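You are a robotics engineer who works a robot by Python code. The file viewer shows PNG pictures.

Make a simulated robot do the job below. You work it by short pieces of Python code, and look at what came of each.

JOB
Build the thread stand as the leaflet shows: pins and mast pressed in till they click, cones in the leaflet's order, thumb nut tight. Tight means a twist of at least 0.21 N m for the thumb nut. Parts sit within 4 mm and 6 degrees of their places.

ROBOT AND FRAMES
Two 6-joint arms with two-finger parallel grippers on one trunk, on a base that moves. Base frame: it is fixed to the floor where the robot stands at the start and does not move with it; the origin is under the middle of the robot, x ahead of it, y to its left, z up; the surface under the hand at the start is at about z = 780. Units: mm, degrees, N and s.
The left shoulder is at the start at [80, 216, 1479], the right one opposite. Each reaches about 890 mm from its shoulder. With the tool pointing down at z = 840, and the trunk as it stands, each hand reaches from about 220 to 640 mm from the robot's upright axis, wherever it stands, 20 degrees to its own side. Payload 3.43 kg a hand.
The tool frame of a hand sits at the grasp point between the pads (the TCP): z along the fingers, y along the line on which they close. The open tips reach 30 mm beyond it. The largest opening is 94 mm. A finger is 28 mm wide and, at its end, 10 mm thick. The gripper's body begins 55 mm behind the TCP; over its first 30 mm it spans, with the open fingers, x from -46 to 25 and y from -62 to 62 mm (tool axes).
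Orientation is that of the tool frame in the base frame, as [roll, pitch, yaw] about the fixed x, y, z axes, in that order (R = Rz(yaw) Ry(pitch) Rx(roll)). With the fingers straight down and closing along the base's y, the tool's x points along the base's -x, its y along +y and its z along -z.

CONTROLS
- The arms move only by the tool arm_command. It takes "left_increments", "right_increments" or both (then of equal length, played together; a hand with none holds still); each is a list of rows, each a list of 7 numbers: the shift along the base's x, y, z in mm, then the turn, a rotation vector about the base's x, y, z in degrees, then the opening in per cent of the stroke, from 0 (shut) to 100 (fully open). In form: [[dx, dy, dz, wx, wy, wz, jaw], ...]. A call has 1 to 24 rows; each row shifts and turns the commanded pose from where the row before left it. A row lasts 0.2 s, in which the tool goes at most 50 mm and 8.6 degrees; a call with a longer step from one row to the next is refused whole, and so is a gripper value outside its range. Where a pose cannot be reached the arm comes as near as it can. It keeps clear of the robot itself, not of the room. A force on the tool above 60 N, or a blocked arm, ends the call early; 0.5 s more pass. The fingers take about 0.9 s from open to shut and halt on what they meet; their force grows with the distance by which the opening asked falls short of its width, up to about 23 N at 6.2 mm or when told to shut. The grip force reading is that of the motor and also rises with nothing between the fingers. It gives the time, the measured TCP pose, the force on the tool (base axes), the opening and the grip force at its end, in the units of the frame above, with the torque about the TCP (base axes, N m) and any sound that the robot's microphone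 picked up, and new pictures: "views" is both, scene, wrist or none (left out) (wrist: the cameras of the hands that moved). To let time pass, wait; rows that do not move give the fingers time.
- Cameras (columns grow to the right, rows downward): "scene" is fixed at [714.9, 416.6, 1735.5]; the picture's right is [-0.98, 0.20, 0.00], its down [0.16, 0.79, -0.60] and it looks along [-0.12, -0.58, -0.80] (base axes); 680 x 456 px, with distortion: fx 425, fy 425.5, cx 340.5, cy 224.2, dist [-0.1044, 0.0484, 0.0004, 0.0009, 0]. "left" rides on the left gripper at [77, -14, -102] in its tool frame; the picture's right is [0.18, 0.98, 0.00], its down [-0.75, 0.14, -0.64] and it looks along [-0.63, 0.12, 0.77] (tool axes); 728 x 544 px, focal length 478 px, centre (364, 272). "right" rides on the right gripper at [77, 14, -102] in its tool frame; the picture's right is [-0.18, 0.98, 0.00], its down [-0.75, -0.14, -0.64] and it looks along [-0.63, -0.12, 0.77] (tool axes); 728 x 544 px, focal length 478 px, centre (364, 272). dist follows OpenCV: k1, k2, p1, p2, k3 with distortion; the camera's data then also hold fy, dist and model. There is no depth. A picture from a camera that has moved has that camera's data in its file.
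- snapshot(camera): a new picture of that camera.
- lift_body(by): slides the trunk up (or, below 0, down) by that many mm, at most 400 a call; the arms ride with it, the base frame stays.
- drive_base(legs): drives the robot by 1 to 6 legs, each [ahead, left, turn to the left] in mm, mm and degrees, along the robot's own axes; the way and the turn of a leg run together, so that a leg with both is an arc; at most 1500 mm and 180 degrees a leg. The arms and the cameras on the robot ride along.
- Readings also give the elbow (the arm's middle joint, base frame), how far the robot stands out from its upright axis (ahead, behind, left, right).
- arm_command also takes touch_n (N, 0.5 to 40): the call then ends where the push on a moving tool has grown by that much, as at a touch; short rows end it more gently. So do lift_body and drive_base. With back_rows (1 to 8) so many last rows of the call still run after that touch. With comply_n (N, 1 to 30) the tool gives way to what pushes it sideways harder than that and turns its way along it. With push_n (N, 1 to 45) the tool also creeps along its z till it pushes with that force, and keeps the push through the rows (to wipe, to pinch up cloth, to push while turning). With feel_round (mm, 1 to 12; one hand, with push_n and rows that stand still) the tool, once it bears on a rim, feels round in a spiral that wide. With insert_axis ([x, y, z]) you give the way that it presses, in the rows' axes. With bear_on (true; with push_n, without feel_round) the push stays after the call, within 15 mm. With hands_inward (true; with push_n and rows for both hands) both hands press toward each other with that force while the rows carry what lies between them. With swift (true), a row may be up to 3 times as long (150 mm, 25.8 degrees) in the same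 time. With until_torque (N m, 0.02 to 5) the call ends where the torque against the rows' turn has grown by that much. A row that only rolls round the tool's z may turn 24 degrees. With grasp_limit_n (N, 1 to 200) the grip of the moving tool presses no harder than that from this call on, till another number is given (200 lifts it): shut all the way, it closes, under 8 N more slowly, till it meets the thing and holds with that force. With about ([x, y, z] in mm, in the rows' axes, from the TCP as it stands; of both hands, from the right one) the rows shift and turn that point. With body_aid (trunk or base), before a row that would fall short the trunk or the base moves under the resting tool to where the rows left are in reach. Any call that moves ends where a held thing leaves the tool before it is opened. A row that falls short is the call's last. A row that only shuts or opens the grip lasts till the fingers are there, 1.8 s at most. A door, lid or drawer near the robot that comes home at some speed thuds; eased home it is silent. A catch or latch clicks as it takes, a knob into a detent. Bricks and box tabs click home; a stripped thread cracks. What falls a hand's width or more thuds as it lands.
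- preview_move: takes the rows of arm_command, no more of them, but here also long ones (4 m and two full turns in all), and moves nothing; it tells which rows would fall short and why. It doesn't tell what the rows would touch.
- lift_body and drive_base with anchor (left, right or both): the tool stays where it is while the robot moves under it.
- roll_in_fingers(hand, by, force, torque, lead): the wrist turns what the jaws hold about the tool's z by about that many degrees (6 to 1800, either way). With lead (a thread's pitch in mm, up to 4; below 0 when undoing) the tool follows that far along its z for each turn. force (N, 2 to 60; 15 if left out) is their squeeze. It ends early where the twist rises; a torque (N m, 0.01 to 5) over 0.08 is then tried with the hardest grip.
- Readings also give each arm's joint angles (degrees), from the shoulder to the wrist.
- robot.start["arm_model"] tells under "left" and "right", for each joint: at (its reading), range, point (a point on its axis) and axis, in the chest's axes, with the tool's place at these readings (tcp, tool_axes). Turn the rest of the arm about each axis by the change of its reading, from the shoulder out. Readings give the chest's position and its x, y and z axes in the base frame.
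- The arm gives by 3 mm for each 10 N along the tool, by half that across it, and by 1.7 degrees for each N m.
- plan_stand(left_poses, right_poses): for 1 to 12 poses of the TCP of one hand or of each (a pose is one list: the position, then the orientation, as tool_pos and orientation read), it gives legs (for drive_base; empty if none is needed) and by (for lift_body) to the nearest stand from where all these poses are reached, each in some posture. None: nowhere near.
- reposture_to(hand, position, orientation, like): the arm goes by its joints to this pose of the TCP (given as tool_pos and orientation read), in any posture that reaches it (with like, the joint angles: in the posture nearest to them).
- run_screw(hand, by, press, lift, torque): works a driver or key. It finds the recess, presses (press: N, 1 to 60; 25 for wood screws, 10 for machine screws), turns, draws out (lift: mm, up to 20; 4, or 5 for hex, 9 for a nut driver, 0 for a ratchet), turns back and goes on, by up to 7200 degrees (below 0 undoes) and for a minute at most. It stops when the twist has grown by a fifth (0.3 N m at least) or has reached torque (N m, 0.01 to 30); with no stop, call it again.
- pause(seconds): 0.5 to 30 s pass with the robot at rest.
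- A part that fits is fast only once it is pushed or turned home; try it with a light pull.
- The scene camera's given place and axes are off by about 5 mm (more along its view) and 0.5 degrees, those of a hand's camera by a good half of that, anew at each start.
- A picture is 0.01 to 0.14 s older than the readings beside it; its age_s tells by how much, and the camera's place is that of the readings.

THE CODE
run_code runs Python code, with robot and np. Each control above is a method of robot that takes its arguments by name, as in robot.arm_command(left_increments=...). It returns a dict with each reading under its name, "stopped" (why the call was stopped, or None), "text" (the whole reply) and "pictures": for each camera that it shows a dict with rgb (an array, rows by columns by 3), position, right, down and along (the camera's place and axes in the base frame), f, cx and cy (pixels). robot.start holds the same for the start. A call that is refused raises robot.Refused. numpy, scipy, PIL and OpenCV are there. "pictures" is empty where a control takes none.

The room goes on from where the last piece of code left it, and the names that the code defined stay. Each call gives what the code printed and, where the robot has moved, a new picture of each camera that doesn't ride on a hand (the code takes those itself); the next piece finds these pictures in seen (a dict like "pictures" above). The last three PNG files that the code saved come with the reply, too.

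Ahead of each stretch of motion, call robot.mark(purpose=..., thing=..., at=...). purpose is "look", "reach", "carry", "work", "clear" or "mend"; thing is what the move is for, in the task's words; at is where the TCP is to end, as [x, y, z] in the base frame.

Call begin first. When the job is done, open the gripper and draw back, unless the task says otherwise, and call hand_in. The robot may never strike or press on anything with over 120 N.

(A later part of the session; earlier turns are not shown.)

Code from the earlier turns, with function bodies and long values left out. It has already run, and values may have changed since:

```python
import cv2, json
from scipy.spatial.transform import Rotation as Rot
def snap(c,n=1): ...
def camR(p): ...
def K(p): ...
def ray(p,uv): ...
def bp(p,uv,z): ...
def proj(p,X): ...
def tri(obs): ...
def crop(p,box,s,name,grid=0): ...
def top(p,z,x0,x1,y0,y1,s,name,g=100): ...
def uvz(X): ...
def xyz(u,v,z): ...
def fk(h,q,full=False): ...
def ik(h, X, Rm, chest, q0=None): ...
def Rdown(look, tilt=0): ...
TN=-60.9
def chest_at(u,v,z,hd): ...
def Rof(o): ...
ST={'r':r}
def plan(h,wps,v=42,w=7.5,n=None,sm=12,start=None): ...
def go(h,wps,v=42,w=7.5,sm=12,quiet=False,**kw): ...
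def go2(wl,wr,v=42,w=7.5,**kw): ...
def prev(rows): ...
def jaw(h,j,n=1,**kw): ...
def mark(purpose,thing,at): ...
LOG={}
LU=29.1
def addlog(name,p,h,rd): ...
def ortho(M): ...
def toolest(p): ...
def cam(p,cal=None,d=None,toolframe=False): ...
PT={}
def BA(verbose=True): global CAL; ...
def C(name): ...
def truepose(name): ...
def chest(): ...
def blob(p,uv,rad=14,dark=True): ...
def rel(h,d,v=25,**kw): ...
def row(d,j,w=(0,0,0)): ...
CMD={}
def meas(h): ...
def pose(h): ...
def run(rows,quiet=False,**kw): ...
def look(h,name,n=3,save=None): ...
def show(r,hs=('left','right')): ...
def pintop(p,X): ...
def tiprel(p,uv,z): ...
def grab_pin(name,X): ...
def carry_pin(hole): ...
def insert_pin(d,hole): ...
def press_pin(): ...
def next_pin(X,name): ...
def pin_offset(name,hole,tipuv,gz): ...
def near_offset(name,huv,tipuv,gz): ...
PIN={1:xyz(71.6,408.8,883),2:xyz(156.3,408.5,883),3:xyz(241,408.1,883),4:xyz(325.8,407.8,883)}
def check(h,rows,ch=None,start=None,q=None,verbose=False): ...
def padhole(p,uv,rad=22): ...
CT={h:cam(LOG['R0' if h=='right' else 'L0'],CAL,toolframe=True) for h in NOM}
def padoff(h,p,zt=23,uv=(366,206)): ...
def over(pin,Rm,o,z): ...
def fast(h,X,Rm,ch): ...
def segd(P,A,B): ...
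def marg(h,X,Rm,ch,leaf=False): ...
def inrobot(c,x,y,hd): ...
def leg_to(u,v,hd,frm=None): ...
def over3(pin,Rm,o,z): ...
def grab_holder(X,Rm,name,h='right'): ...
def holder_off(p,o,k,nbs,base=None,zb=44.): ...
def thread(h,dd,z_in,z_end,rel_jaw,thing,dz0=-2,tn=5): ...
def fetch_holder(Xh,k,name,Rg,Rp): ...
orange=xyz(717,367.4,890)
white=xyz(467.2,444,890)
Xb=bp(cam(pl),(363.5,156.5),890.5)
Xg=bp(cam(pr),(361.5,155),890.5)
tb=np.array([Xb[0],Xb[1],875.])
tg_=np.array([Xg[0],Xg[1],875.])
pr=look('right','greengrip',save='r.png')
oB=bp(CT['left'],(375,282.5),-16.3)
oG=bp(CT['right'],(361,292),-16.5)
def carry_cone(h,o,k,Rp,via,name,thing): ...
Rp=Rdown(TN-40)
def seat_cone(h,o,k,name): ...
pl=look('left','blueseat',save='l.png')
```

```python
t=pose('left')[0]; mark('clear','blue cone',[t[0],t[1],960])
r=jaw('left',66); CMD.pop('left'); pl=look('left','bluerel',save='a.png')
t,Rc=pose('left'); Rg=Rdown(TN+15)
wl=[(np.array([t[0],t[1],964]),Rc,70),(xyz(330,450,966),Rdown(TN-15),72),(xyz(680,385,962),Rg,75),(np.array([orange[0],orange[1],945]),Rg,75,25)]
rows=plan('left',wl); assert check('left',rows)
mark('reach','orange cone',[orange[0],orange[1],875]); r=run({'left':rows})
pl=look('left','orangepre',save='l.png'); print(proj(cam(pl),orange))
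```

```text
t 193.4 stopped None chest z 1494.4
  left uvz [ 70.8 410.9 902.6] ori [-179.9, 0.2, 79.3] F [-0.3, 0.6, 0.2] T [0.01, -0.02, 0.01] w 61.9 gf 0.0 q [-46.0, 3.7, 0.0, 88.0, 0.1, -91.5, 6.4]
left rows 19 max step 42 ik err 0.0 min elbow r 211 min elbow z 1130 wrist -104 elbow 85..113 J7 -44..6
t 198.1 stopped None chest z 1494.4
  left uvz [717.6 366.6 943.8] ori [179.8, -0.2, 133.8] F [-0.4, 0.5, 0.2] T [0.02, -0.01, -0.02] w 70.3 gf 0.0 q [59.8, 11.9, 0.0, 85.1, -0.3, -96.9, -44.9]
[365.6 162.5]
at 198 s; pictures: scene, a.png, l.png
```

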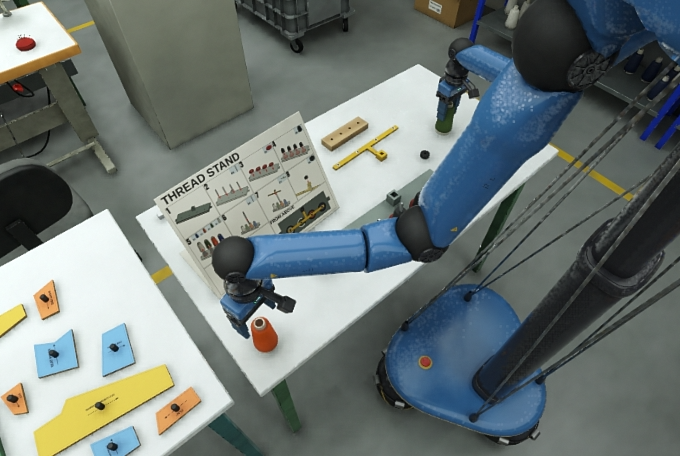

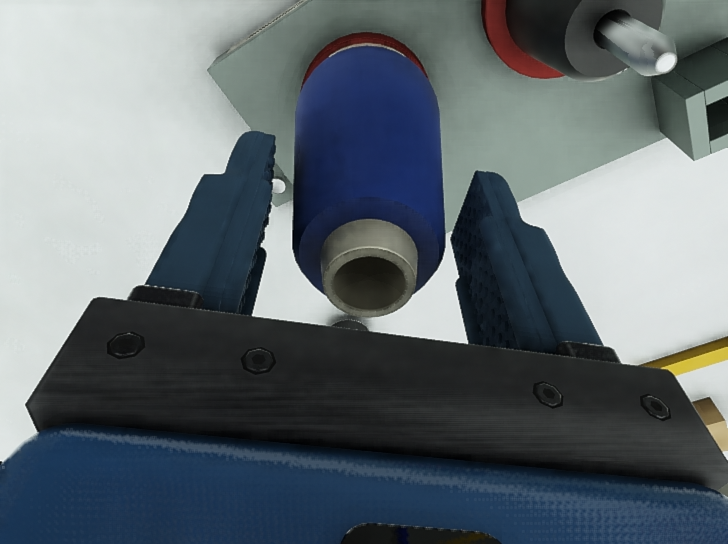

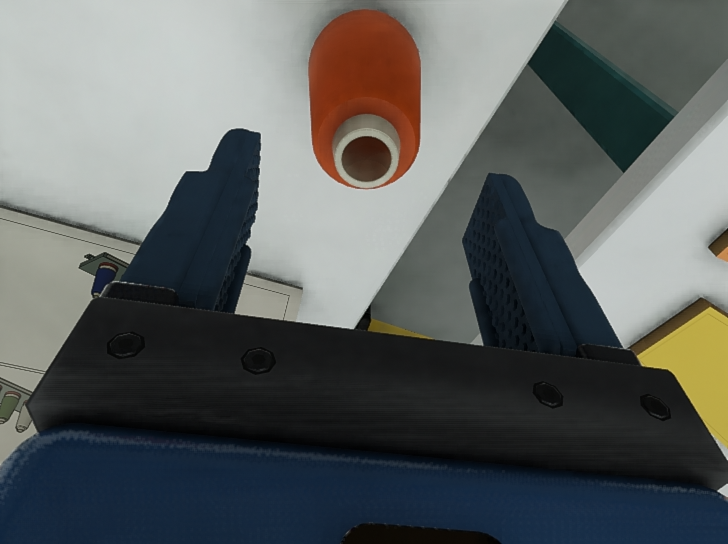

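```python
def conetop(p,uv,rad=55):
    # ellipse fit to the inner rim (dark bore against the light rim)
    g=cv2.GaussianBlur(p['rgb'].astype(np.float32).mean(2),(0,0),.8); c=np.array(uv,float)
    for it in range(3):
        pts=[]
        for a in np.linspace(0,2*np.pi,72,endpoint=False):
            rs=np.arange(rad*.35,rad*.85,.5); xs=c[0]+rs*np.cos(a); ys=c[1]+rs*np.sin(a)*.85
            v=cv2.remap(g,xs[None].astype(np.float32),ys[None].astype(np.float32),cv2.INTER_LINEAR)[0]; dv=np.gradient(v); i=dv.argmax(); pts.append((xs[i],ys[i]))
        pts=np.float32(pts); E=cv2.fitEllipse(pts)
        for k in range(3):
            Rr=Rot.from_euler('z',E[2],degrees=True).as_matrix()[:2,:2]; q=(pts-np.array(E[0]))@Rr/(np.array(E[1])/2); e=np.abs(np.linalg.norm(q,axis=1)-1)
            E=cv2.fitEllipse(pts[e<=np.percentile(e,65)])
        c=np.array(E[0])
    return c,np.round(E[1],1)
def grab_cone(h,uv,prename,Rg,name):
    X=bp(cam(LOG[prename]),uv,890.5); print('cone',uvz(X)); tb=np.array([X[0],X[1],875.])
    go(h,[(tb+[0,0,20],Rg,72),(tb,None,66,18)],v=28,quiet=True); r=jaw(h,0); assert 42<r[h+'_gripper_width']<53
    p=look(h,name,save='a.png'); t,Rt=toolest(p); c,ax=conetop(p,proj(cam(p),X),60); o=bp(CT[h],c,t[2]-890.5); print(c,ax,o)
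    if np.linalg.norm(o[:2])>5: o=Rt.T@(X-t)
    return o
print(conetop(LOG['bluegrip'],(372,285),60),conetop(pl,(366,159),45))
oO=grab_cone('left',(366.5,159),'orangepre',Rg,'orangegrip')
pl=carry_cone('left',oO,2,Rp,[(xyz(700,380,1000),Rdown(TN+10),0),(xyz(400,450,1004),Rdown(TN-20),0),(xyz(195,415,1000),Rp,0)],'orangehov','orange cone')
```

```text
(array([377. , 282.9]), array([70.6, 85. ])) (array([366. , 158.5]), array([45.9, 49.7]))
cone [716.6 365.8 890.5]
t 200.6 stopped None chest z 1494.4
  left uvz [715.6 365.8 877. ] ori [-179.8, 0.0, 133.8] F [0.9, 0.3, 0.5] T [0.0, 0.0, -0.01] w 48.3 gf 22.7 q [59.9, 13.2, 0.0, 71.0, 0.1, -84.5, -45.0]
[371.5 285.7] [69.1 91.9] [ -0.7   0.1 -13.9]
left rows 19 max step 40 ik err 0.0 min elbow r 224 min elbow z 1130 wrist -111 elbow 75..120 J7 -47..-4
t 204.9 stopped None chest z 1494.4
  left uvz [157.5 410.  990.4] ori [179.9, -0.3, 79.1] F [-0.4, -0.4, -0.8] T [0.0, 0.0, 0.01] w 48.3 gf 23.1 q [-35.7, -4.3, 0.0, 112.8, 0.0, -108.7, -4.2]
[[ 217.2  187.1]
 [ 363.5  104.4]
 [ 550.5   -1.5]
 [ 798.5 -141.7]]
at 205 s; pictures: scene, a.png, l.png
```

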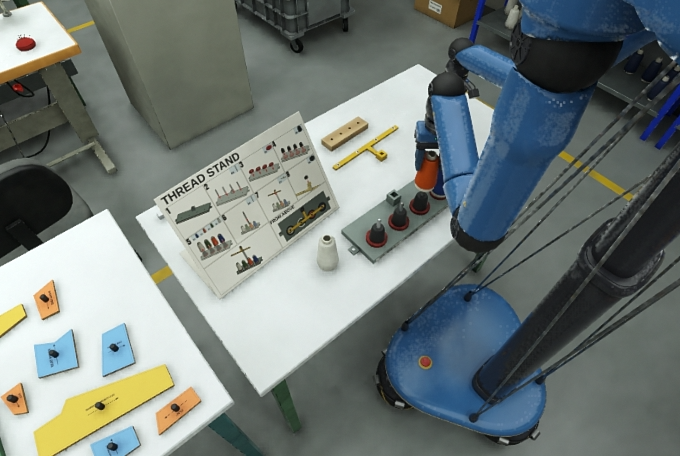

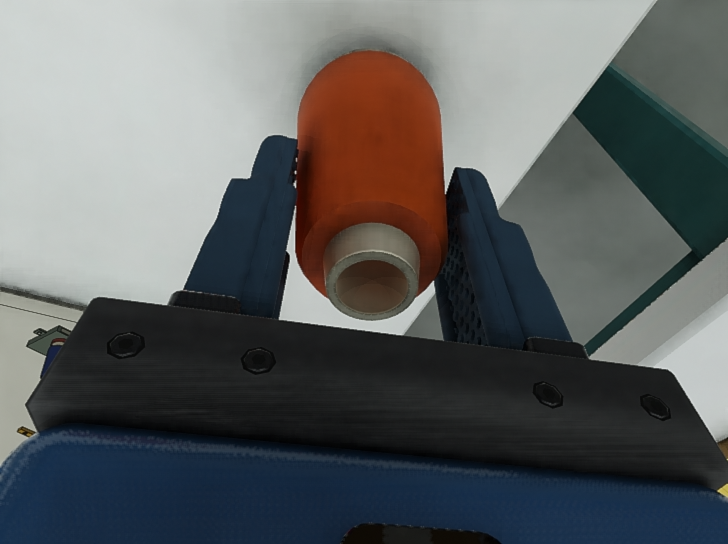

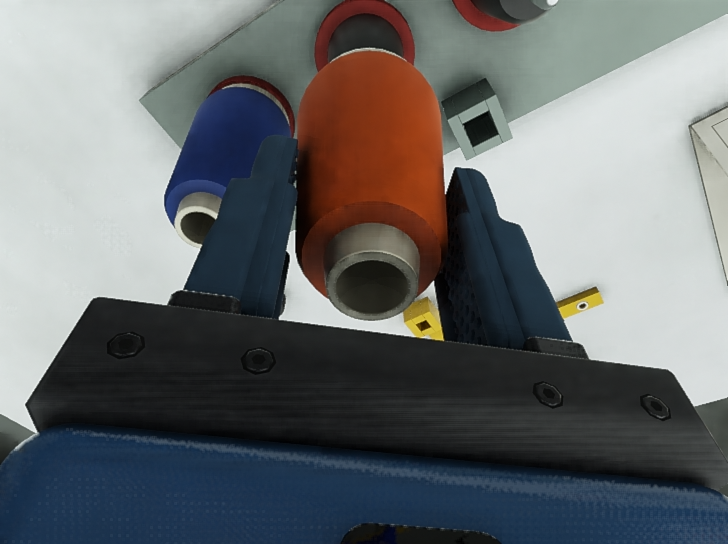

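```python
r=seat_cone('left',oO,2,'orangehov')
pl=look('left','orangeseat',save='a.png')
if 898<r['left_tool_pos'][2]<908:
    t=pose('left')[0]; mark('clear','orange cone',[t[0],t[1],960])
    r=jaw('left',66); CMD.pop('left'); pl=look('left','orangerel',save='l.png')
```

```text
dd [-0.7 -1.4  0. ]
t 206.0 stopped None chest z 1494.4
  left uvz [154.  406.8 917.1] ori [179.9, -0.4, 79.1] F [0.4, 0.4, -0.4] T [-0.01, -0.03, 0.0] w 48.3 gf 22.7 q [-36.2, -5.5, 0.0, 100.6, 0.0, -95.4, -3.6]
t 207.4 stopped stopped in row 5 (left hand): the force on the tool changed by as much as was asked; the commanded pose now lies on the row's line, as far along as the tool got chest z 1494.4
  left uvz [153.6 405.9 902.4] ori [179.8, 0.0, 79.0] F [0.1, -0.5, -1.4] T [-0.07, -0.03, -0.04] w 48.3 gf 23.1 q [-36.5, -5.7, 0.0, 98.4, -0.2, -92.6, -3.3]
  > stopped in row 5 (left hand): the force on the tool changed by as much as was asked; the commanded pose now lies on the row's line, as far along as the tool got
t 208.1 stopped None chest z 1494.4
  left uvz [153.4 405.  902.7] ori [179.8, 0.0, 79.0] F [0.2, 0.4, 0.3] T [-0.01, 0.0, -0.01] w 62.1 gf 0.0 q [-36.6, -5.7, 0.0, 98.3, -0.2, -92.5, -3.2]
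at 208 s; pictures: scene, a.png, l.png
```

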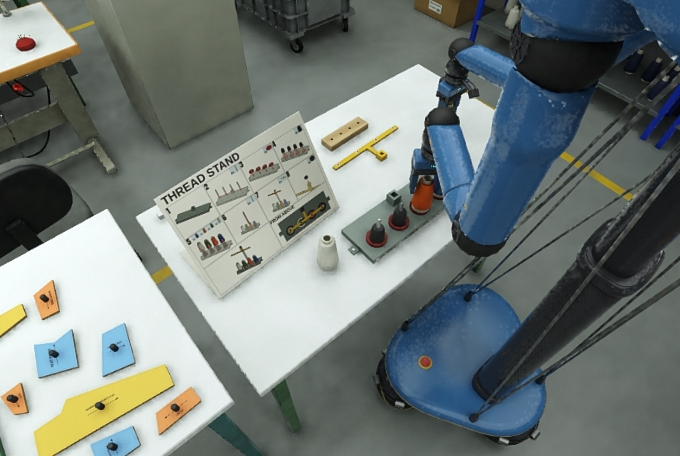

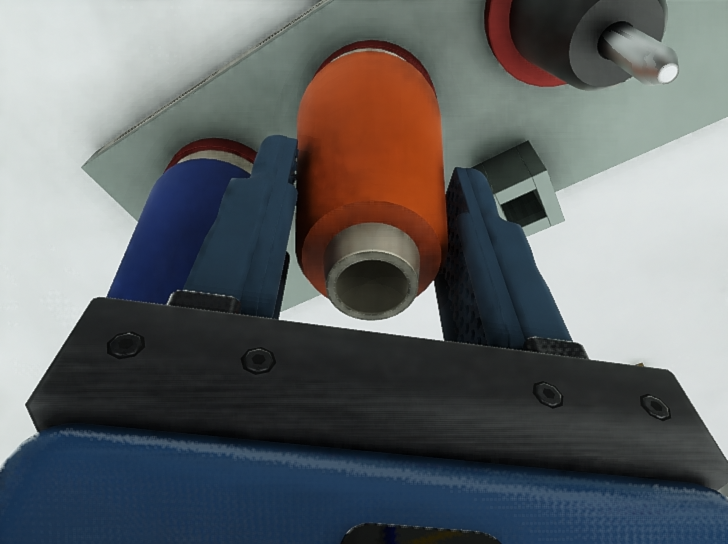

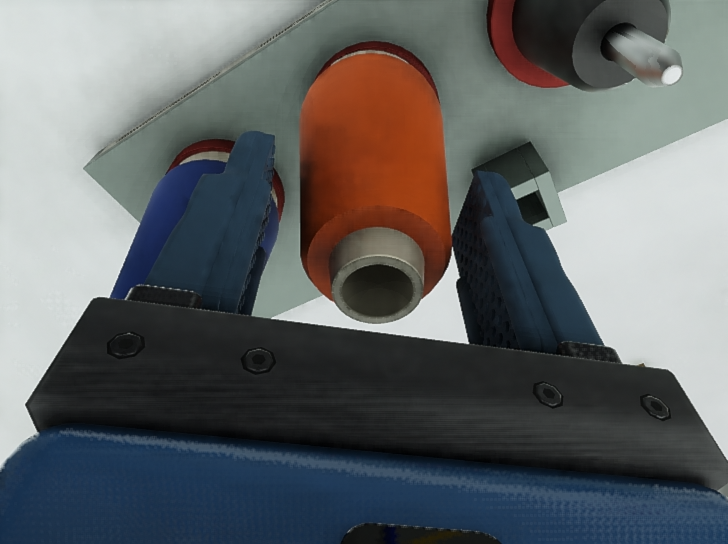

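```python
tl,Rl=pose('left'); tr,Rr_=pose('right'); RpR=Rdown(TN+45); Rg=Rdown(TN-20)
wl=[(np.array([tl[0],tl[1],964]),Rl,70),(xyz(430,445,964),Rg,75),(np.array([white[0],white[1],945]),Rg,75,25)]
e=over(PIN[3],RpR,oG,990)
wr=[(tr+[0,0,45],Rdown(TN),0,32),(xyz(-60,580,985),Rdown(TN+10),0),(xyz(150,515,1000),Rdown(TN+35),0),(xyz(238,455,1000),RpR,0),(e,RpR,0,25)]
N=max(len(plan('left',wl)),len(plan('right',wr)))
RL,RR=plan('left',wl,n=N),plan('right',wr,n=N)
assert check('right',RR)&check('left',RL)
print('min hand distance',np.linalg.norm((tl+np.cumsum(np.array(RL)[:,:3],0)-tr-np.cumsum(np.array(RR)[:,:3],0))[:,:2],axis=1).min())
mark('carry','green cone',over(PIN[3],RpR,oG,901))
r=run({'left':RL,'right':RR})
pl=look('left','whitepre',save='l.png'); pr=look('right','greenhov',save='r.png'); print(proj(cam(pl),white))
```

```text
right rows 16 max step 40 ik err 0.0 min elbow r 197 min elbow z 1145 wrist -106 elbow 67..95 J7 -10..6
left rows 16 max step 27 ik err 0.0 min elbow r 219 min elbow z 1130 wrist -104 elbow 101..115 J7 -42..-3
min hand distance 205.92725708483763
t 211.8 stopped None chest z 1493.9
  left uvz [467.8 445.8 945.5] ori [-179.8, 0.1, 99.1] F [0.3, -0.6, -0.6] T [-0.04, -0.01, -0.01] w 70.0 gf 0.0 q [22.9, -5.5, 0.0, 105.8, 0.1, -100.2, -42.7]
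  right uvz [240.  407.9 991.2] ori [179.9, -0.1, 163.8] F [0.3, 0.6, -0.7] T [0.05, -0.01, 0.01] w 48.0 gf 23.1 q [-51.6, 10.4, 0.0, 95.5, 0.1, -106.1, 6.6]
[364.9 153.1]
at 212 s; pictures: scene, l.png, r.png
```

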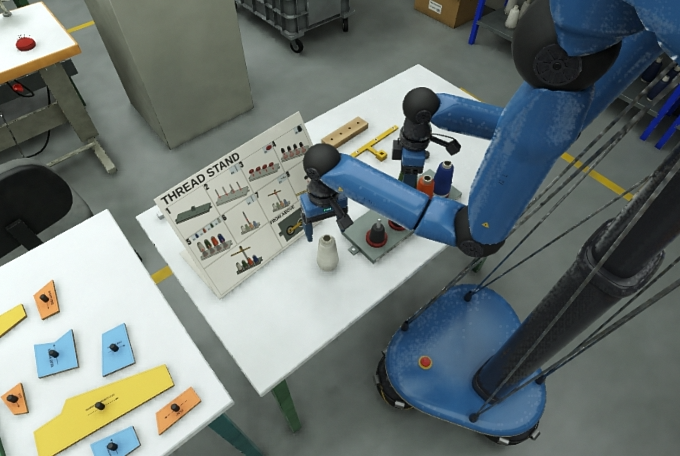

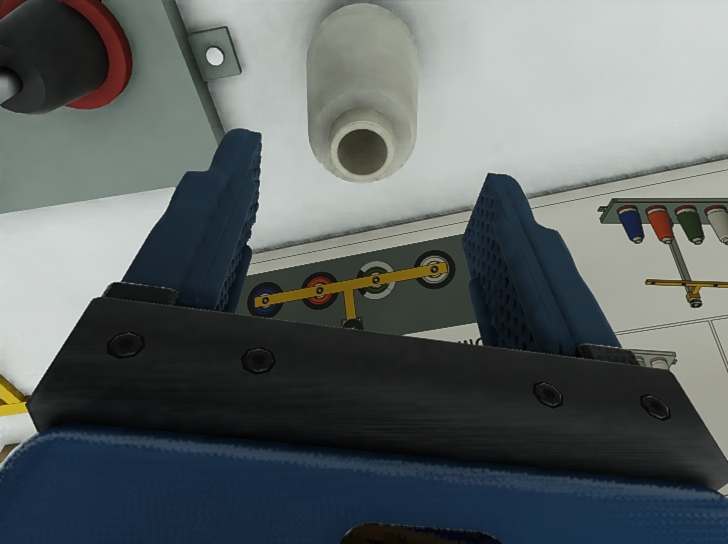

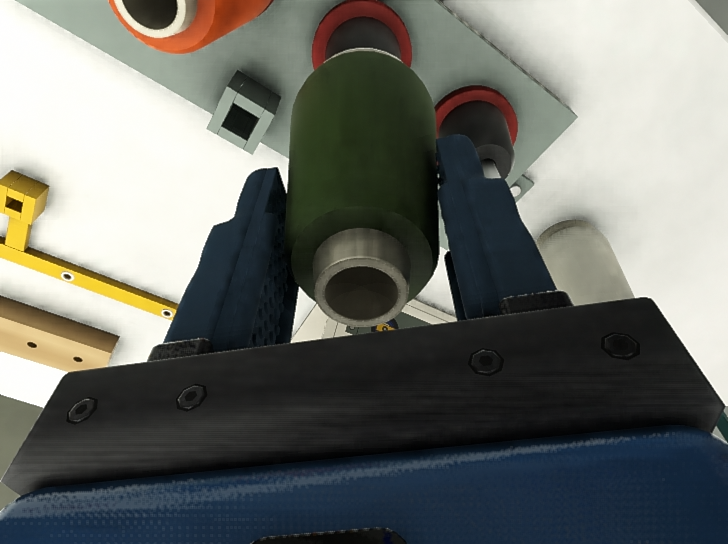

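```python
def seat_cone(h,o,k,name):
    t,Rt=toolest(LOG[name]); dd=(PIN[k]-(t+Rt@np.array([o[0],o[1],94])))*[1,1,0]; dd=.5*dd+.5*(PIN[k]-(pose(h)[0]+Rt@np.array([o[0],o[1],94])))*[1,1,0]; print('dd',uvz(dd))
    z=pose(h)[0][2]; D=914-z
    r=run({h:[row(dd*.6+[0,0,D*.2],0),row([0,0,D*.3],0),row([0,0,D*.3],0),row([0,0,D*.2],0)]})
    if r['stopped'] or r[h+'_contact_force'][2]>4: return r
    return run({h:[row([0,0,-5],0)]*4},touch_n=4)
r=seat_cone('right',oG,3,'greenhov')
pr=look('right','greenseat',save='b.png')
if 896<r['right_tool_pos'][2]<906:
    t=pose('right')[0]; mark('clear','green cone',[t[0],t[1],960])
    r=jaw('right',66); CMD.pop('right'); pr=look('right','greenrel',save='r.png')
    c,ax=conetop(LOG['whitepre'],(362,152),45); print(c,ax)
    mark('reach','white cone',[white[0],white[1],875])
    oW=grab_cone('left',c,'whitepre',Rg,'whitegrip')
```

```text
dd [ 1.2 -0.1  0. ]
t 212.9 stopped None chest z 1493.9
  right uvz [241.5 406.  913.1] ori [179.9, -0.1, 163.8] F [0.1, -0.1, -0.8] T [-0.03, -0.01, 0.0] w 48.0 gf 23.0 q [-51.8, 10.0, 0.0, 82.0, 0.1, -92.2, 6.9]
t 214.3 stopped stopped in row 4 (right hand): the force on the tool changed by as much as was asked; the commanded pose now lies on the row's line, as far along as the tool got chest z 1493.9
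  right uvz [241.7 407.3 900.6] ori [179.9, -0.2, 163.8] F [0.4, 0.4, 0.5] T [0.0, 0.04, 0.01] w 48.0 gf 22.8 q [-51.7, 10.4, 0.0, 79.4, 0.1, -90.1, 6.7]
  > stopped in row 4 (right hand): the force on the tool changed by as much as was asked; the commanded pose now lies on the row's line, as far along as the tool got
t 215.0 stopped None chest z 1493.9
  right uvz [241.8 407.4 900.3] ori [179.9, -0.2, 163.8] F [0.7, 0.2, -0.4] T [-0.01, -0.03, -0.03] w 61.8 gf 0.1 q [-51.7, 10.4, 0.0, 79.2, 0.1, -90.0, 6.7]
[361.9 151.7] [46.4 50.3]
cone [466.3 443.  890.5]
t 217.4 stopped None chest z 1493.9
  left uvz [466.  443.3 876.4] ori [179.9, 0.1, 99.1] F [-0.6, -0.1, 0.9] T [-0.01, 0.05, 0.0] w 47.2 gf 22.8 q [22.6, -5.5, 0.0, 93.5, 0.0, -87.8, -42.4]
[371.9 282.1] [68.4 91.7] [  0.5  -0.1 -13.9]
at 217 s; pictures: scene, b.png, r.png, a.png
```

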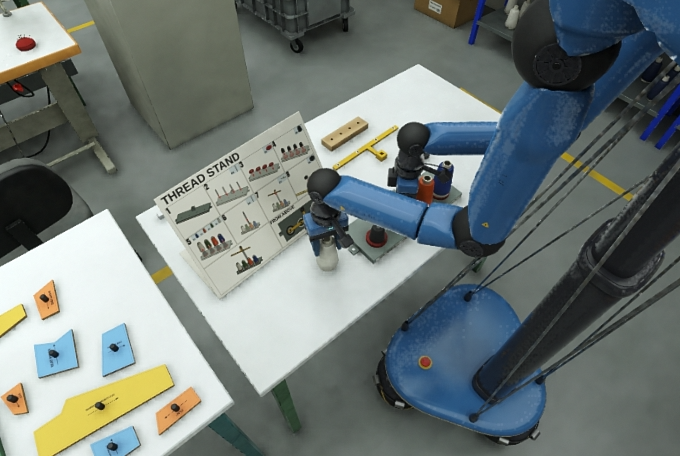

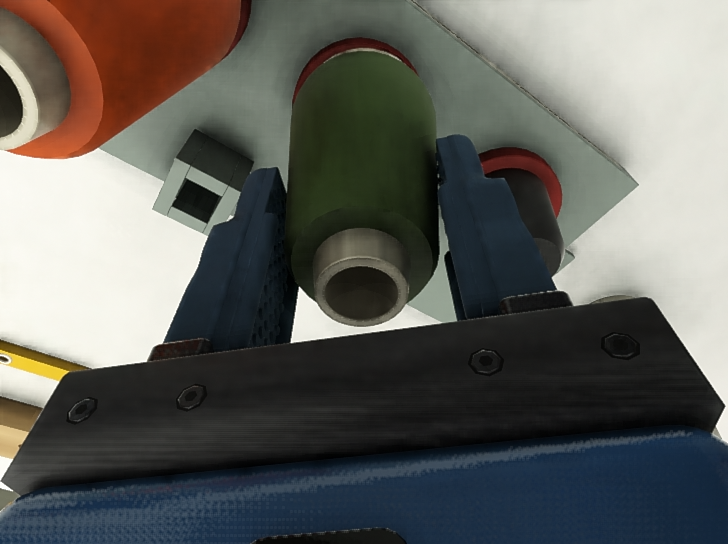

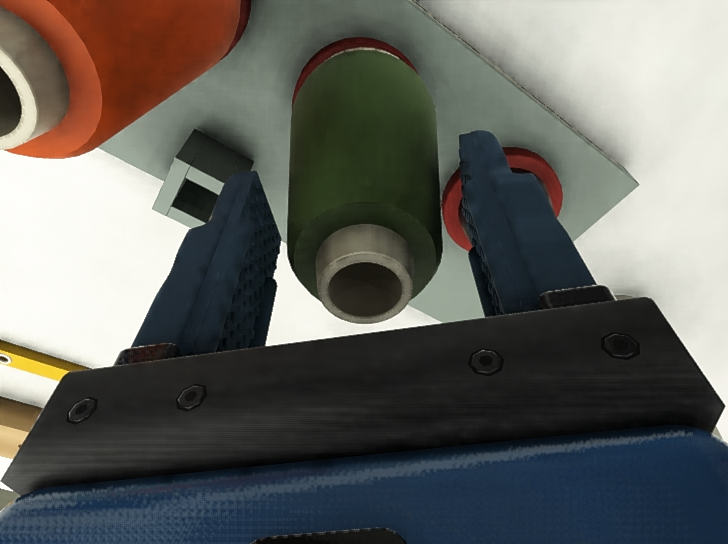

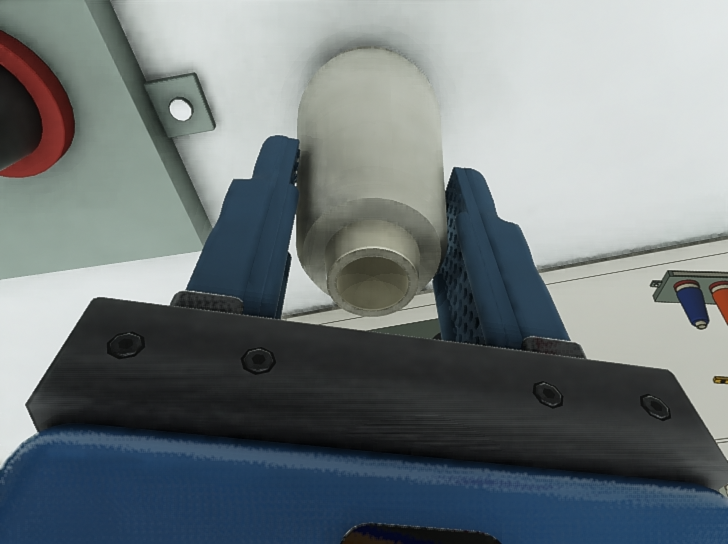

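```python
tl,Rl=pose('left'); tr,Rr_=pose('right'); RpL=Rdown(TN-35)
e=over(PIN[4],RpL,oW,991)
wl=[(tl+[0,0,60],Rl,0,14),(xyz(440,438,1000),RpL,0,22),(xyz(350,413,1000),RpL,0,25),(e,RpL,0,20)]
wr=[(np.array([tr[0],tr[1],968]),Rr_,70),(xyz(100,400,995),Rdown(TN+25),72),(xyz(-86,360,1000),Rdown(TN),72)]
N=max(len(plan('left',wl)),len(plan('right',wr)))
RL,RR=plan('left',wl,n=N),plan('right',wr,n=N)
assert check('right',RR)&check('left',RL)
print('min hand distance',np.linalg.norm((tl+np.cumsum(np.array(RL)[:,:3],0)-tr-np.cumsum(np.array(RR)[:,:3],0))[:,:2],axis=1).min())
mark('carry','white cone',over(PIN[4],RpL,oW,902))
r=run({'left':RL,'right':RR})
pl=look('left','whitehov',save='l.png')
```

```text
right rows 14 max step 31 ik err 0.0 min elbow r 197 min elbow z 1130 wrist -109 elbow 83..130 J7 0..12
left rows 14 max step 24 ik err 0.0 min elbow r 216 min elbow z 1130 wrist -110 elbow 95..123 J7 -53..-31
min hand distance 227.3732885392366
t 220.7 stopped None chest z 1493.9
  left uvz [325.  408.9 993.3] ori [179.9, 0.2, 84.4] F [-1.1, -0.6, -0.9] T [-0.02, -0.02, 0.03] w 47.2 gf 23.3 q [-4.1, -14.2, 0.0, 122.3, -0.1, -107.8, -30.4]
  right uvz [ -84.9  361.7 1001.4] ori [-179.9, 0.0, 119.2] F [0.6, 0.4, -0.1] T [0.02, 0.01, 0.0] w 68.3 gf 0.0 q [-0.7, -21.7, 0.0, 129.6, -0.1, -107.9, 0.2]
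at 221 s; pictures: scene, l.png
```

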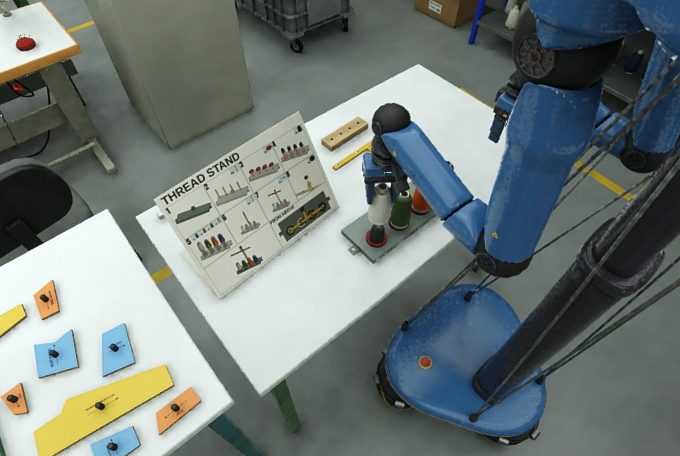

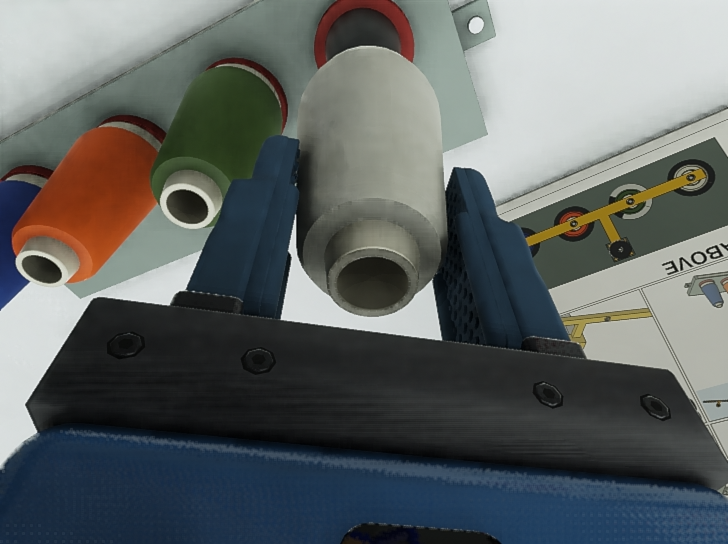

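```python
r=seat_cone('left',oW,4,'whitehov')
pl=look('left','whiteseat')
if 898<r['left_tool_pos'][2]<908:
    t=pose('left')[0]; mark('clear','white cone',xyz(345,360,1000))
    r=jaw('left',66); CMD.pop('left'); pl=look('left','whiterel',save='a.png')
    t,Rc=pose('left'); wl=[(np.array([t[0],t[1],968]),Rc,70),(xyz(345,360,1000),Rdown(TN),72)]
    rows=plan('left',wl); assert check('left',rows); r=run({'left':rows})
    pl=look('left','ltuck',save='l.png'); pr=look('right','rtuck',save='r.png')
```

```text
dd [ 0.2 -0.8  0. ]
t 221.9 stopped None chest z 1493.9
  left uvz [324.8 407.6 913. ] ori [179.9, 0.2, 84.4] F [-0.4, 0.7, -0.9] T [-0.01, -0.03, 0.01] w 47.2 gf 23.6 q [-4.2, -15.3, 0.0, 108.9, -0.1, -93.3, -30.3]
t 223.2 stopped stopped in row 4 (left hand): the force on the tool changed by as much as was asked; the commanded pose now lies on the row's line, as far along as the tool got chest z 1493.9
  left uvz [325.4 408.4 903.3] ori [180.0, 0.1, 84.4] F [0.0, 0.6, 1.2] T [0.02, 0.02, -0.02] w 47.2 gf 22.6 q [-4.2, -15.2, 0.0, 107.2, 0.0, -91.8, -30.3]
  > stopped in row 4 (left hand): the force on the tool changed by as much as was asked; the commanded pose now lies on the row's line, as far along as the tool got
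t 223.7 stopped None chest z 1493.9
  left uvz [325.4 408.4 902.9] ori [180.0, 0.1, 84.4] F [0.0, 0.7, -0.4] T [0.0, 0.0, 0.0] w 62.1 gf 0.0 q [-4.2, -15.2, 0.0, 107.1, 0.0, -91.7, -30.3]
left rows 8 max step 35 ik err 0.0 min elbow r 216 min elbow z 1135 wrist -108 elbow 111..130 J7 -31..-0
t 225.9 stopped None chest z 1493.9
  left uvz [ 347.1  359.3 1002.8] ori [179.9, 0.0, 118.8] F [0.7, 0.2, -0.3] T [0.01, -0.02, 0.0] w 67.5 gf 0.1 q [0.7, -22.2, 0.0, 130.0, -0.1, -107.8, -0.8]
at 226 s; pictures: scene, a.png, l.png, r.png
```

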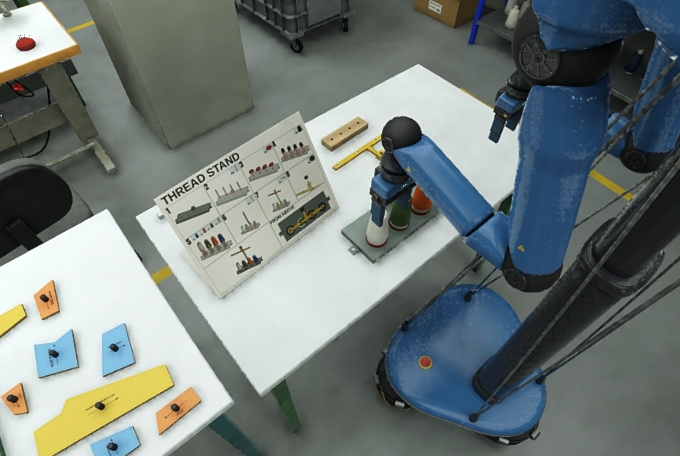

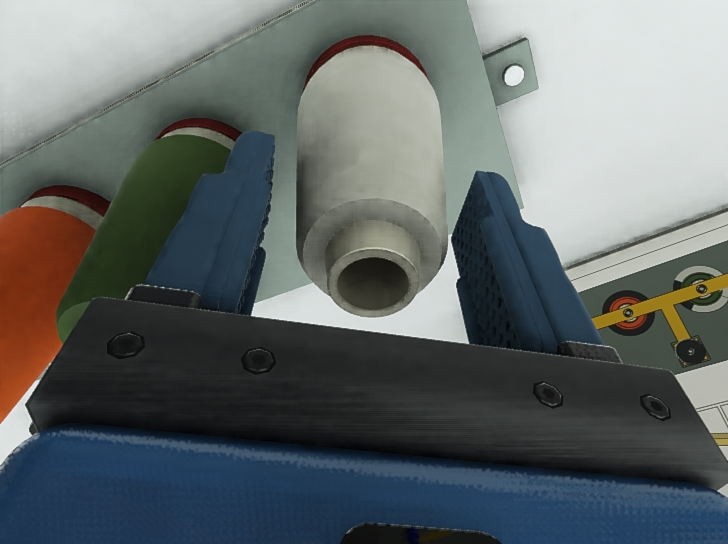

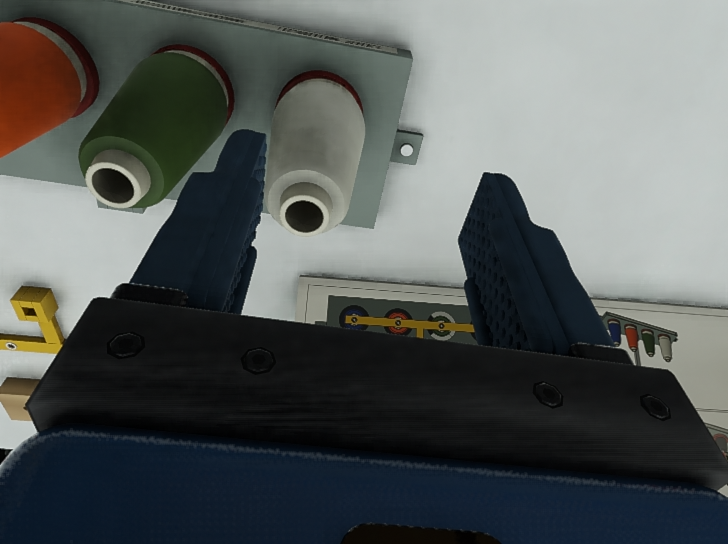

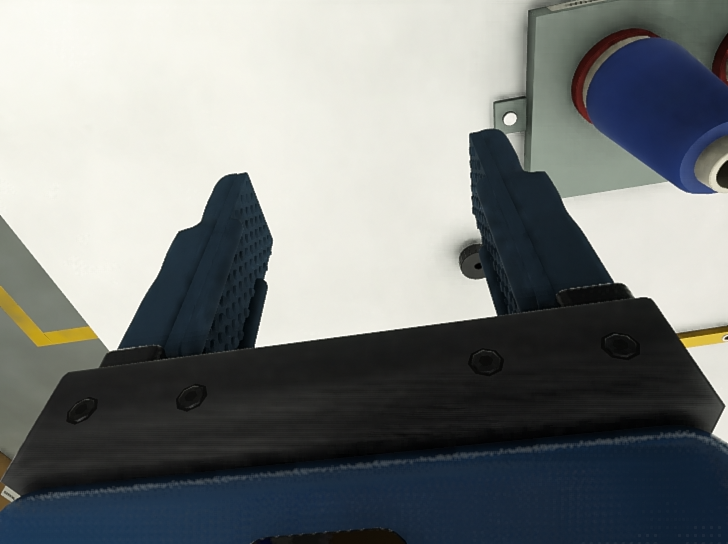

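```python
c0=chest(); P1=chest_at(-330,-130,0,-60.9); P2=chest_at(-800,150,0,-50.9)
legs=[leg_to(-330,-130,-60.9),leg_to(-800,150,-50.9,P1)]; print(legs)
mark('reach','mast',xyz(600,864,812))
ST['r']=robot.drive_base(legs=legs); CMD.clear(); show(ST['r']); print(uvz(chest()[:3]),chest()[3],ST['r']['stands out'])
pl=look('left','ltrip1',save='l.png'); pr=look('right','rtrip1',save='r.png')
```

```text
[[-197.52844663032414, -459.3011950765388, 0.17951264522375965], [238.2736274798166, -493.24091847003183, 10.0]]
t 232.4 stopped None chest z 1494.6
  left uvz [-538.1  409.7 1001.6] ori [179.7, -0.1, 128.8] F [-0.3, 0.0, 0.2] T [0.02, -0.03, 0.01] w 67.5 gf 0.2 q [0.6, -22.2, 0.0, 129.9, -0.1, -107.7, -0.7]
  right uvz [-962.3  486.8 1000.7] ori [179.9, -0.1, 129.3] F [-0.8, 0.1, 0.1] T [0.04, 0.0, 0.0] w 68.3 gf 0.0 q [-0.6, -21.8, 0.0, 129.7, 0.0, -107.9, 0.2]
[-804.1  160.8 1494.6] -51.043997361008245 [341.0, 400.0, 361.0, 362.0]
at 232 s; pictures: scene, l.png, r.png
```

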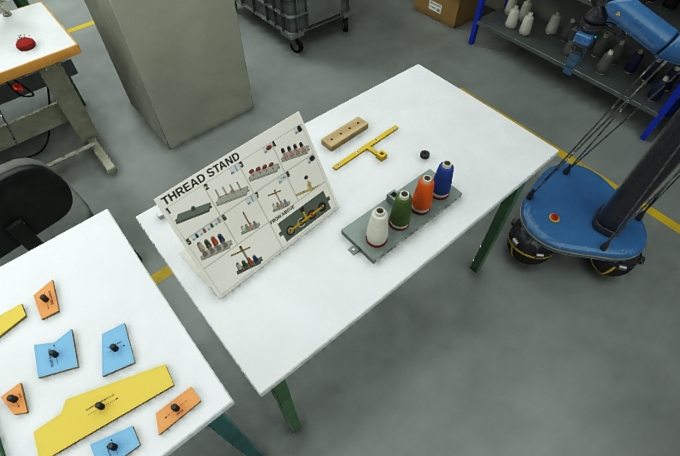

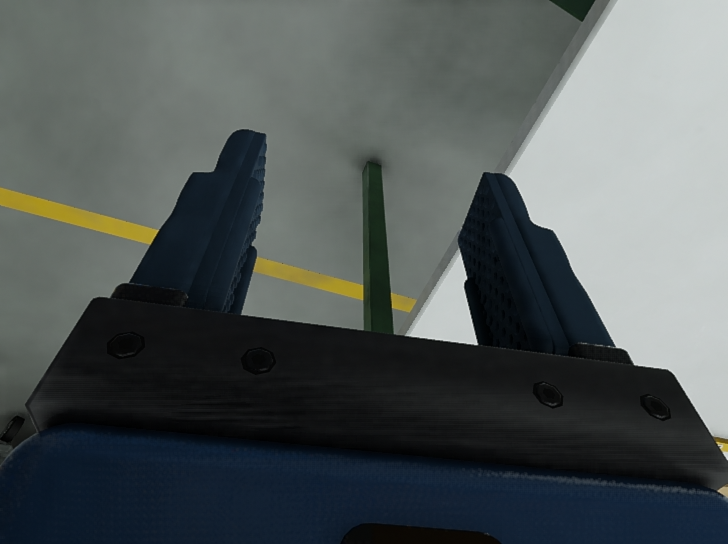

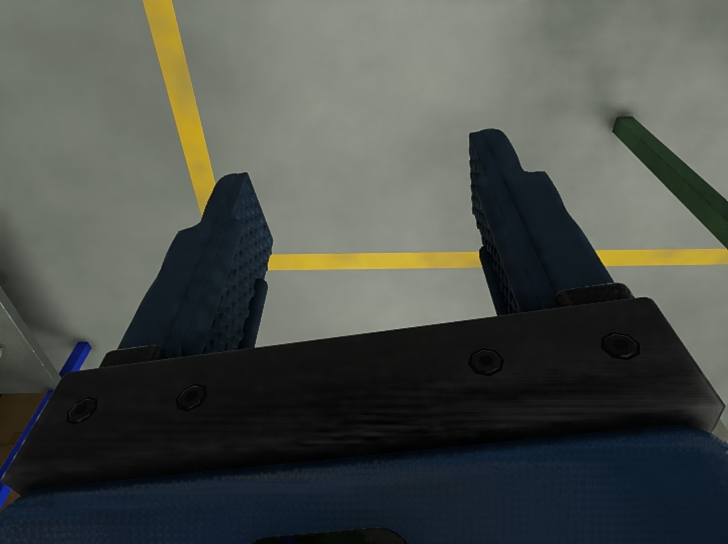

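```python
print('leg',uvz(bp(cam(pl),(372,163),0)),uvz(bp(cam(pr),(622,122),0)),'shelf',uvz(bp(cam(pr),(84,345),0)))
ST['r']=robot.drive_base(legs=[leg_to(-600,1330,29.1)]); CMD.clear(); show(ST['r']); print(uvz(chest()[:3]),chest()[3],ST['r']['stands out'])
pl=look('left','ltrip2',save='l.png'); pr=look('right','rtrip2',save='r.png')
```

```text
leg [-340.9  854.4    0. ] [-347.3  865.2    0. ] shelf [-1933.  1638.     0.]
t 240.2 stopped None chest z 1494.8
  left uvz [-311.1 1083.8 1000.8] ori [179.8, -0.1, -149.2] F [-0.6, 1.2, -0.5] T [-0.01, -0.02, -0.01] w 67.5 gf 0.1 q [0.6, -22.2, 0.0, 129.9, -0.1, -107.7, -0.8]
  right uvz [-295.  1515.  1000.8] ori [-179.8, 0.0, -148.7] F [0.1, 0.5, -0.1] T [0.0, -0.03, 0.0] w 68.3 gf 0.1 q [-0.6, -21.8, 0.0, 129.7, -0.1, -107.9, 0.2]
  > cut short: leg 1
[-595.5 1311.4 1494.8] 30.938207890916107 [339.0, 388.0, 328.0, 345.0]
at 240 s; pictures: scene, l.png, r.png
```

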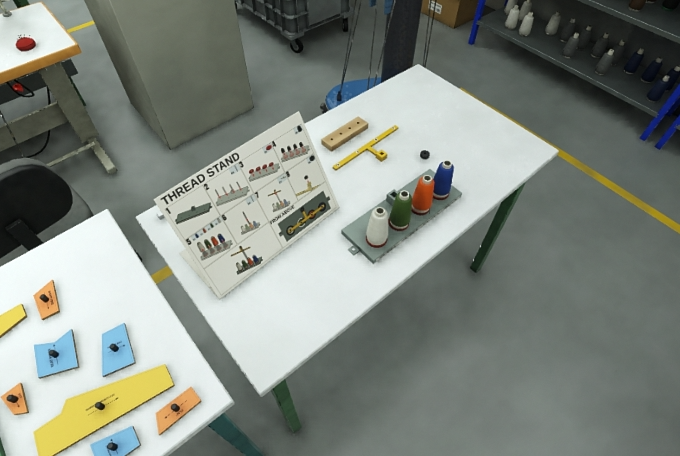

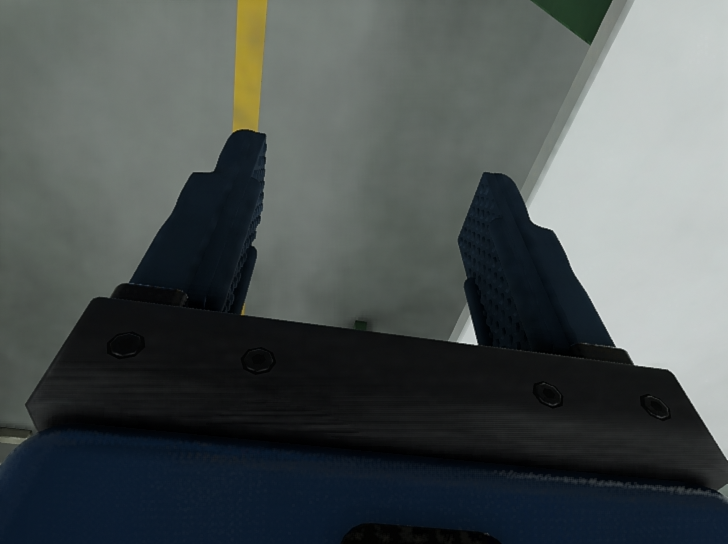

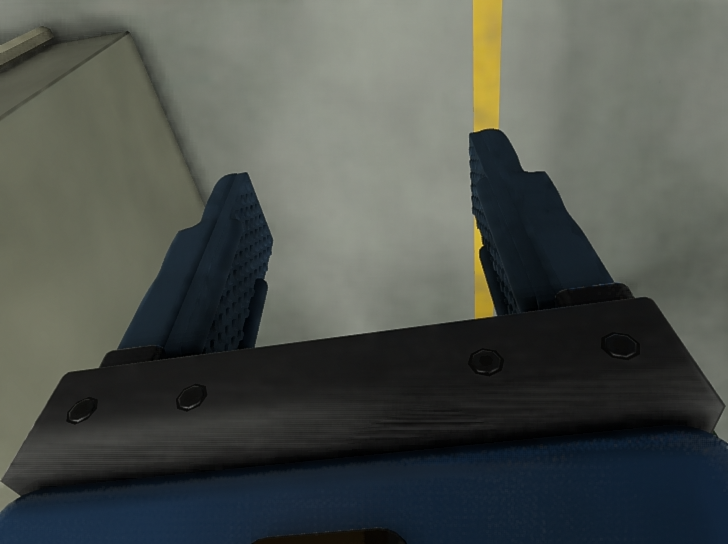

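```python
TB=119.1; MU=209.1
chB=chest_at(250,1160,1495,TB); ok=True
for h,n,p,Rm,j7 in [('right','pre',(500,864,930),Rdown(MU,-45),90),('right','grasp',(590,864,812),Rdown(MU,-45),90),('right','swing',(480,860,1000),Rdown(MU,0),90),('right','swing2',(330,830,1010),Rdown(TB+40,35),0),
   ('right','hover',(198,499,985),Rdown(TB,45),0),('right','seat',(198,499,935),Rdown(TB,45),0),('left','watch',(50,510,965),Rdown(41,15),90),('left','hub',(88,636,818),Rdown(LU),90),('left','hubtop',(198,475,1138),Rdown(MU),-90),('left','nut end',(198,475,1108),Rdown(TB),0),('left','nut',(-21,550,812),Rdown(TB),0)]:
    best=None
    for s in (j7,-j7):
        q,e,el=ik(h,xyz(*p),Rm,chB,[0,10,0,80,0,-90,s])
        if best is None or e<best[1]-.01: best=(q,e,el)
    q,e,el=best; print(h,n,q,round(e,1),'r',round(np.hypot(el[0]-chB[0],el[1]-chB[1])))
    if n!='nut': ok&=e<1
if ok:
    ST['r']=robot.drive_base(legs=[leg_to(250,1160,TB)]); CMD.clear(); show(ST['r']); print(uvz(chest()[:3]),chest()[3])
    pl=look('left','lback',save='l.png'); pr=look('right','rback',save='r.png')
```

```text
right pre [ -27.1  -17.     0.   102.3  -40.7 -105.2  -66.9] 0.0 r 248
right grasp [ -5.4 -13.5   0.   76.5 133.2  74.8 113.3] 0.0 r 222
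right swing [   3.8  -20.6    0.   128.4    0.  -107.8  -93.8] 0.0 r 210
right swing2 [-20.5 -29.8   0.  129.3  12.  -66.5 -21. ] 0.0 r 274
right hover [-31.5  27.    0.   58.9 -29.1 -49.4  43.4] 0.0 r 272
right seat [-31.5  30.6   0.   43.6 -35.6 -39.4  52.4] 0.0 r 283
left watch [  3.7  37.    0.   48.   15.  -83.  -83.4] 0.0 r 401
left hub [ -6.9  20.8   0.   48.5  -0.  -69.3 -83.1] 0.0 r 312
left hubtop [ -15.1   52.4    0.    51.4   -0.  -103.8  105.1] 0.0 r 402
left nut end [-15.1  51.8   0.   47.2  -0.  -99.   15.1] 0.0 r 400
left nut [  6.   41.4   0.   12.5  -0.  -49.6  -5.9] 26.0 r 423
t 246.6 stopped None chest z 1494.1
  left uvz [  24.3  876.5 1000.1] ori [-180.0, 0.0, -61.4] F [-0.7, -0.8, 0.7] T [0.0, -0.01, -0.02] w 67.5 gf 0.0 q [0.6, -22.2, 0.0, 129.9, -0.1, -107.7, -0.8]
  right uvz [ 456.   877.2 1001.7] ori [-179.9, -0.1, -61.0] F [0.2, -0.1, 0.0] T [0.0, -0.02, 0.0] w 68.3 gf 0.0 q [-0.6, -21.8, 0.0, 129.7, -0.1, -107.9, 0.2]
  > cut short: leg 1
[ 239.6 1169.2 1494.1] 118.65115463283973
at 247 s; pictures: scene, l.png, r.png
```

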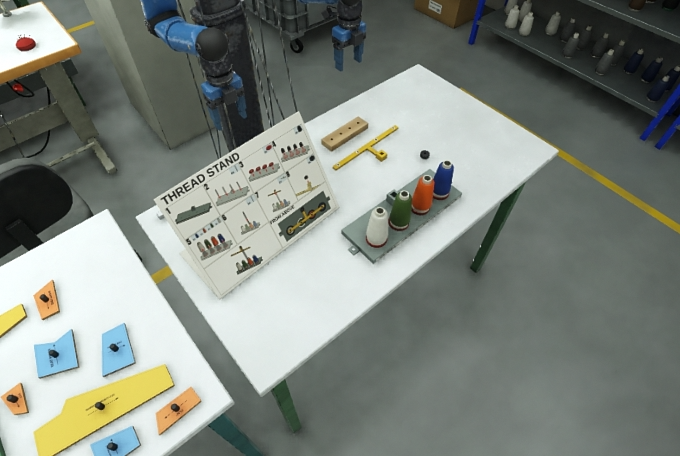

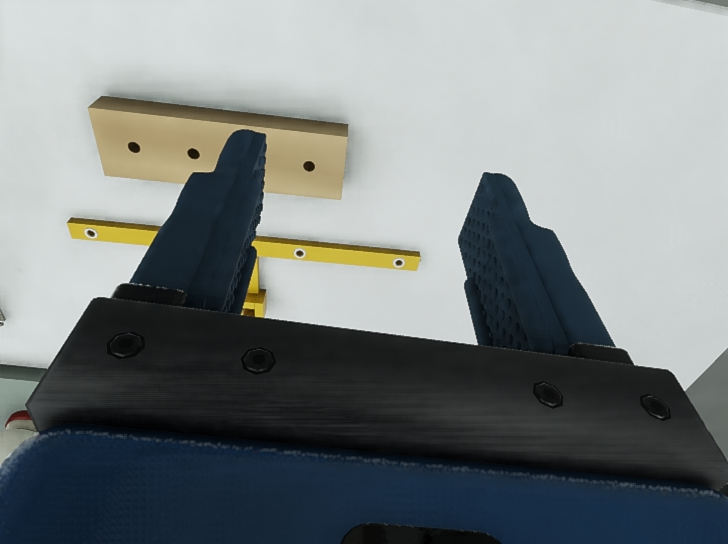

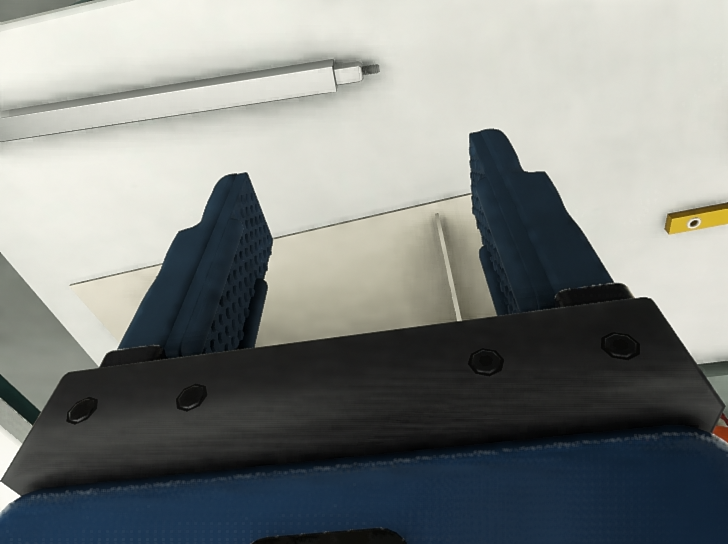

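```python
c=cam(pl)
for k,uv in (('eye4',(91,233.5)),('eye2',(299.5,253.5)),('eye1',(398.7,262.5))): print(k,uvz(bp(c,uv,786.5)),uvz(PT[k]))
c=cam(pr); print('eye4 right',uvz(bp(c,(694.5,223),786.5)))
crop(pr,(280,40,400,120),10,'a.png',10); crop(pr,(0,90,120,160),10,'b.png',10)
S7=snap('scene',6); crop(S7,(140,195,185,235),16,'c.png',5)
```

```text
eye4 [217.5 695.2 786.5] [218.2 693.9 786. ]
eye2 [ 48.9 703.6 786.5] [ 49.  702.7 785.9]
eye1 [-35.8 708.4 786.5] [-35.6 706.8 785.9]
eye4 right [220.5 695.5 786.5]
at 247 s; pictures: a.png, b.png, c.png
```

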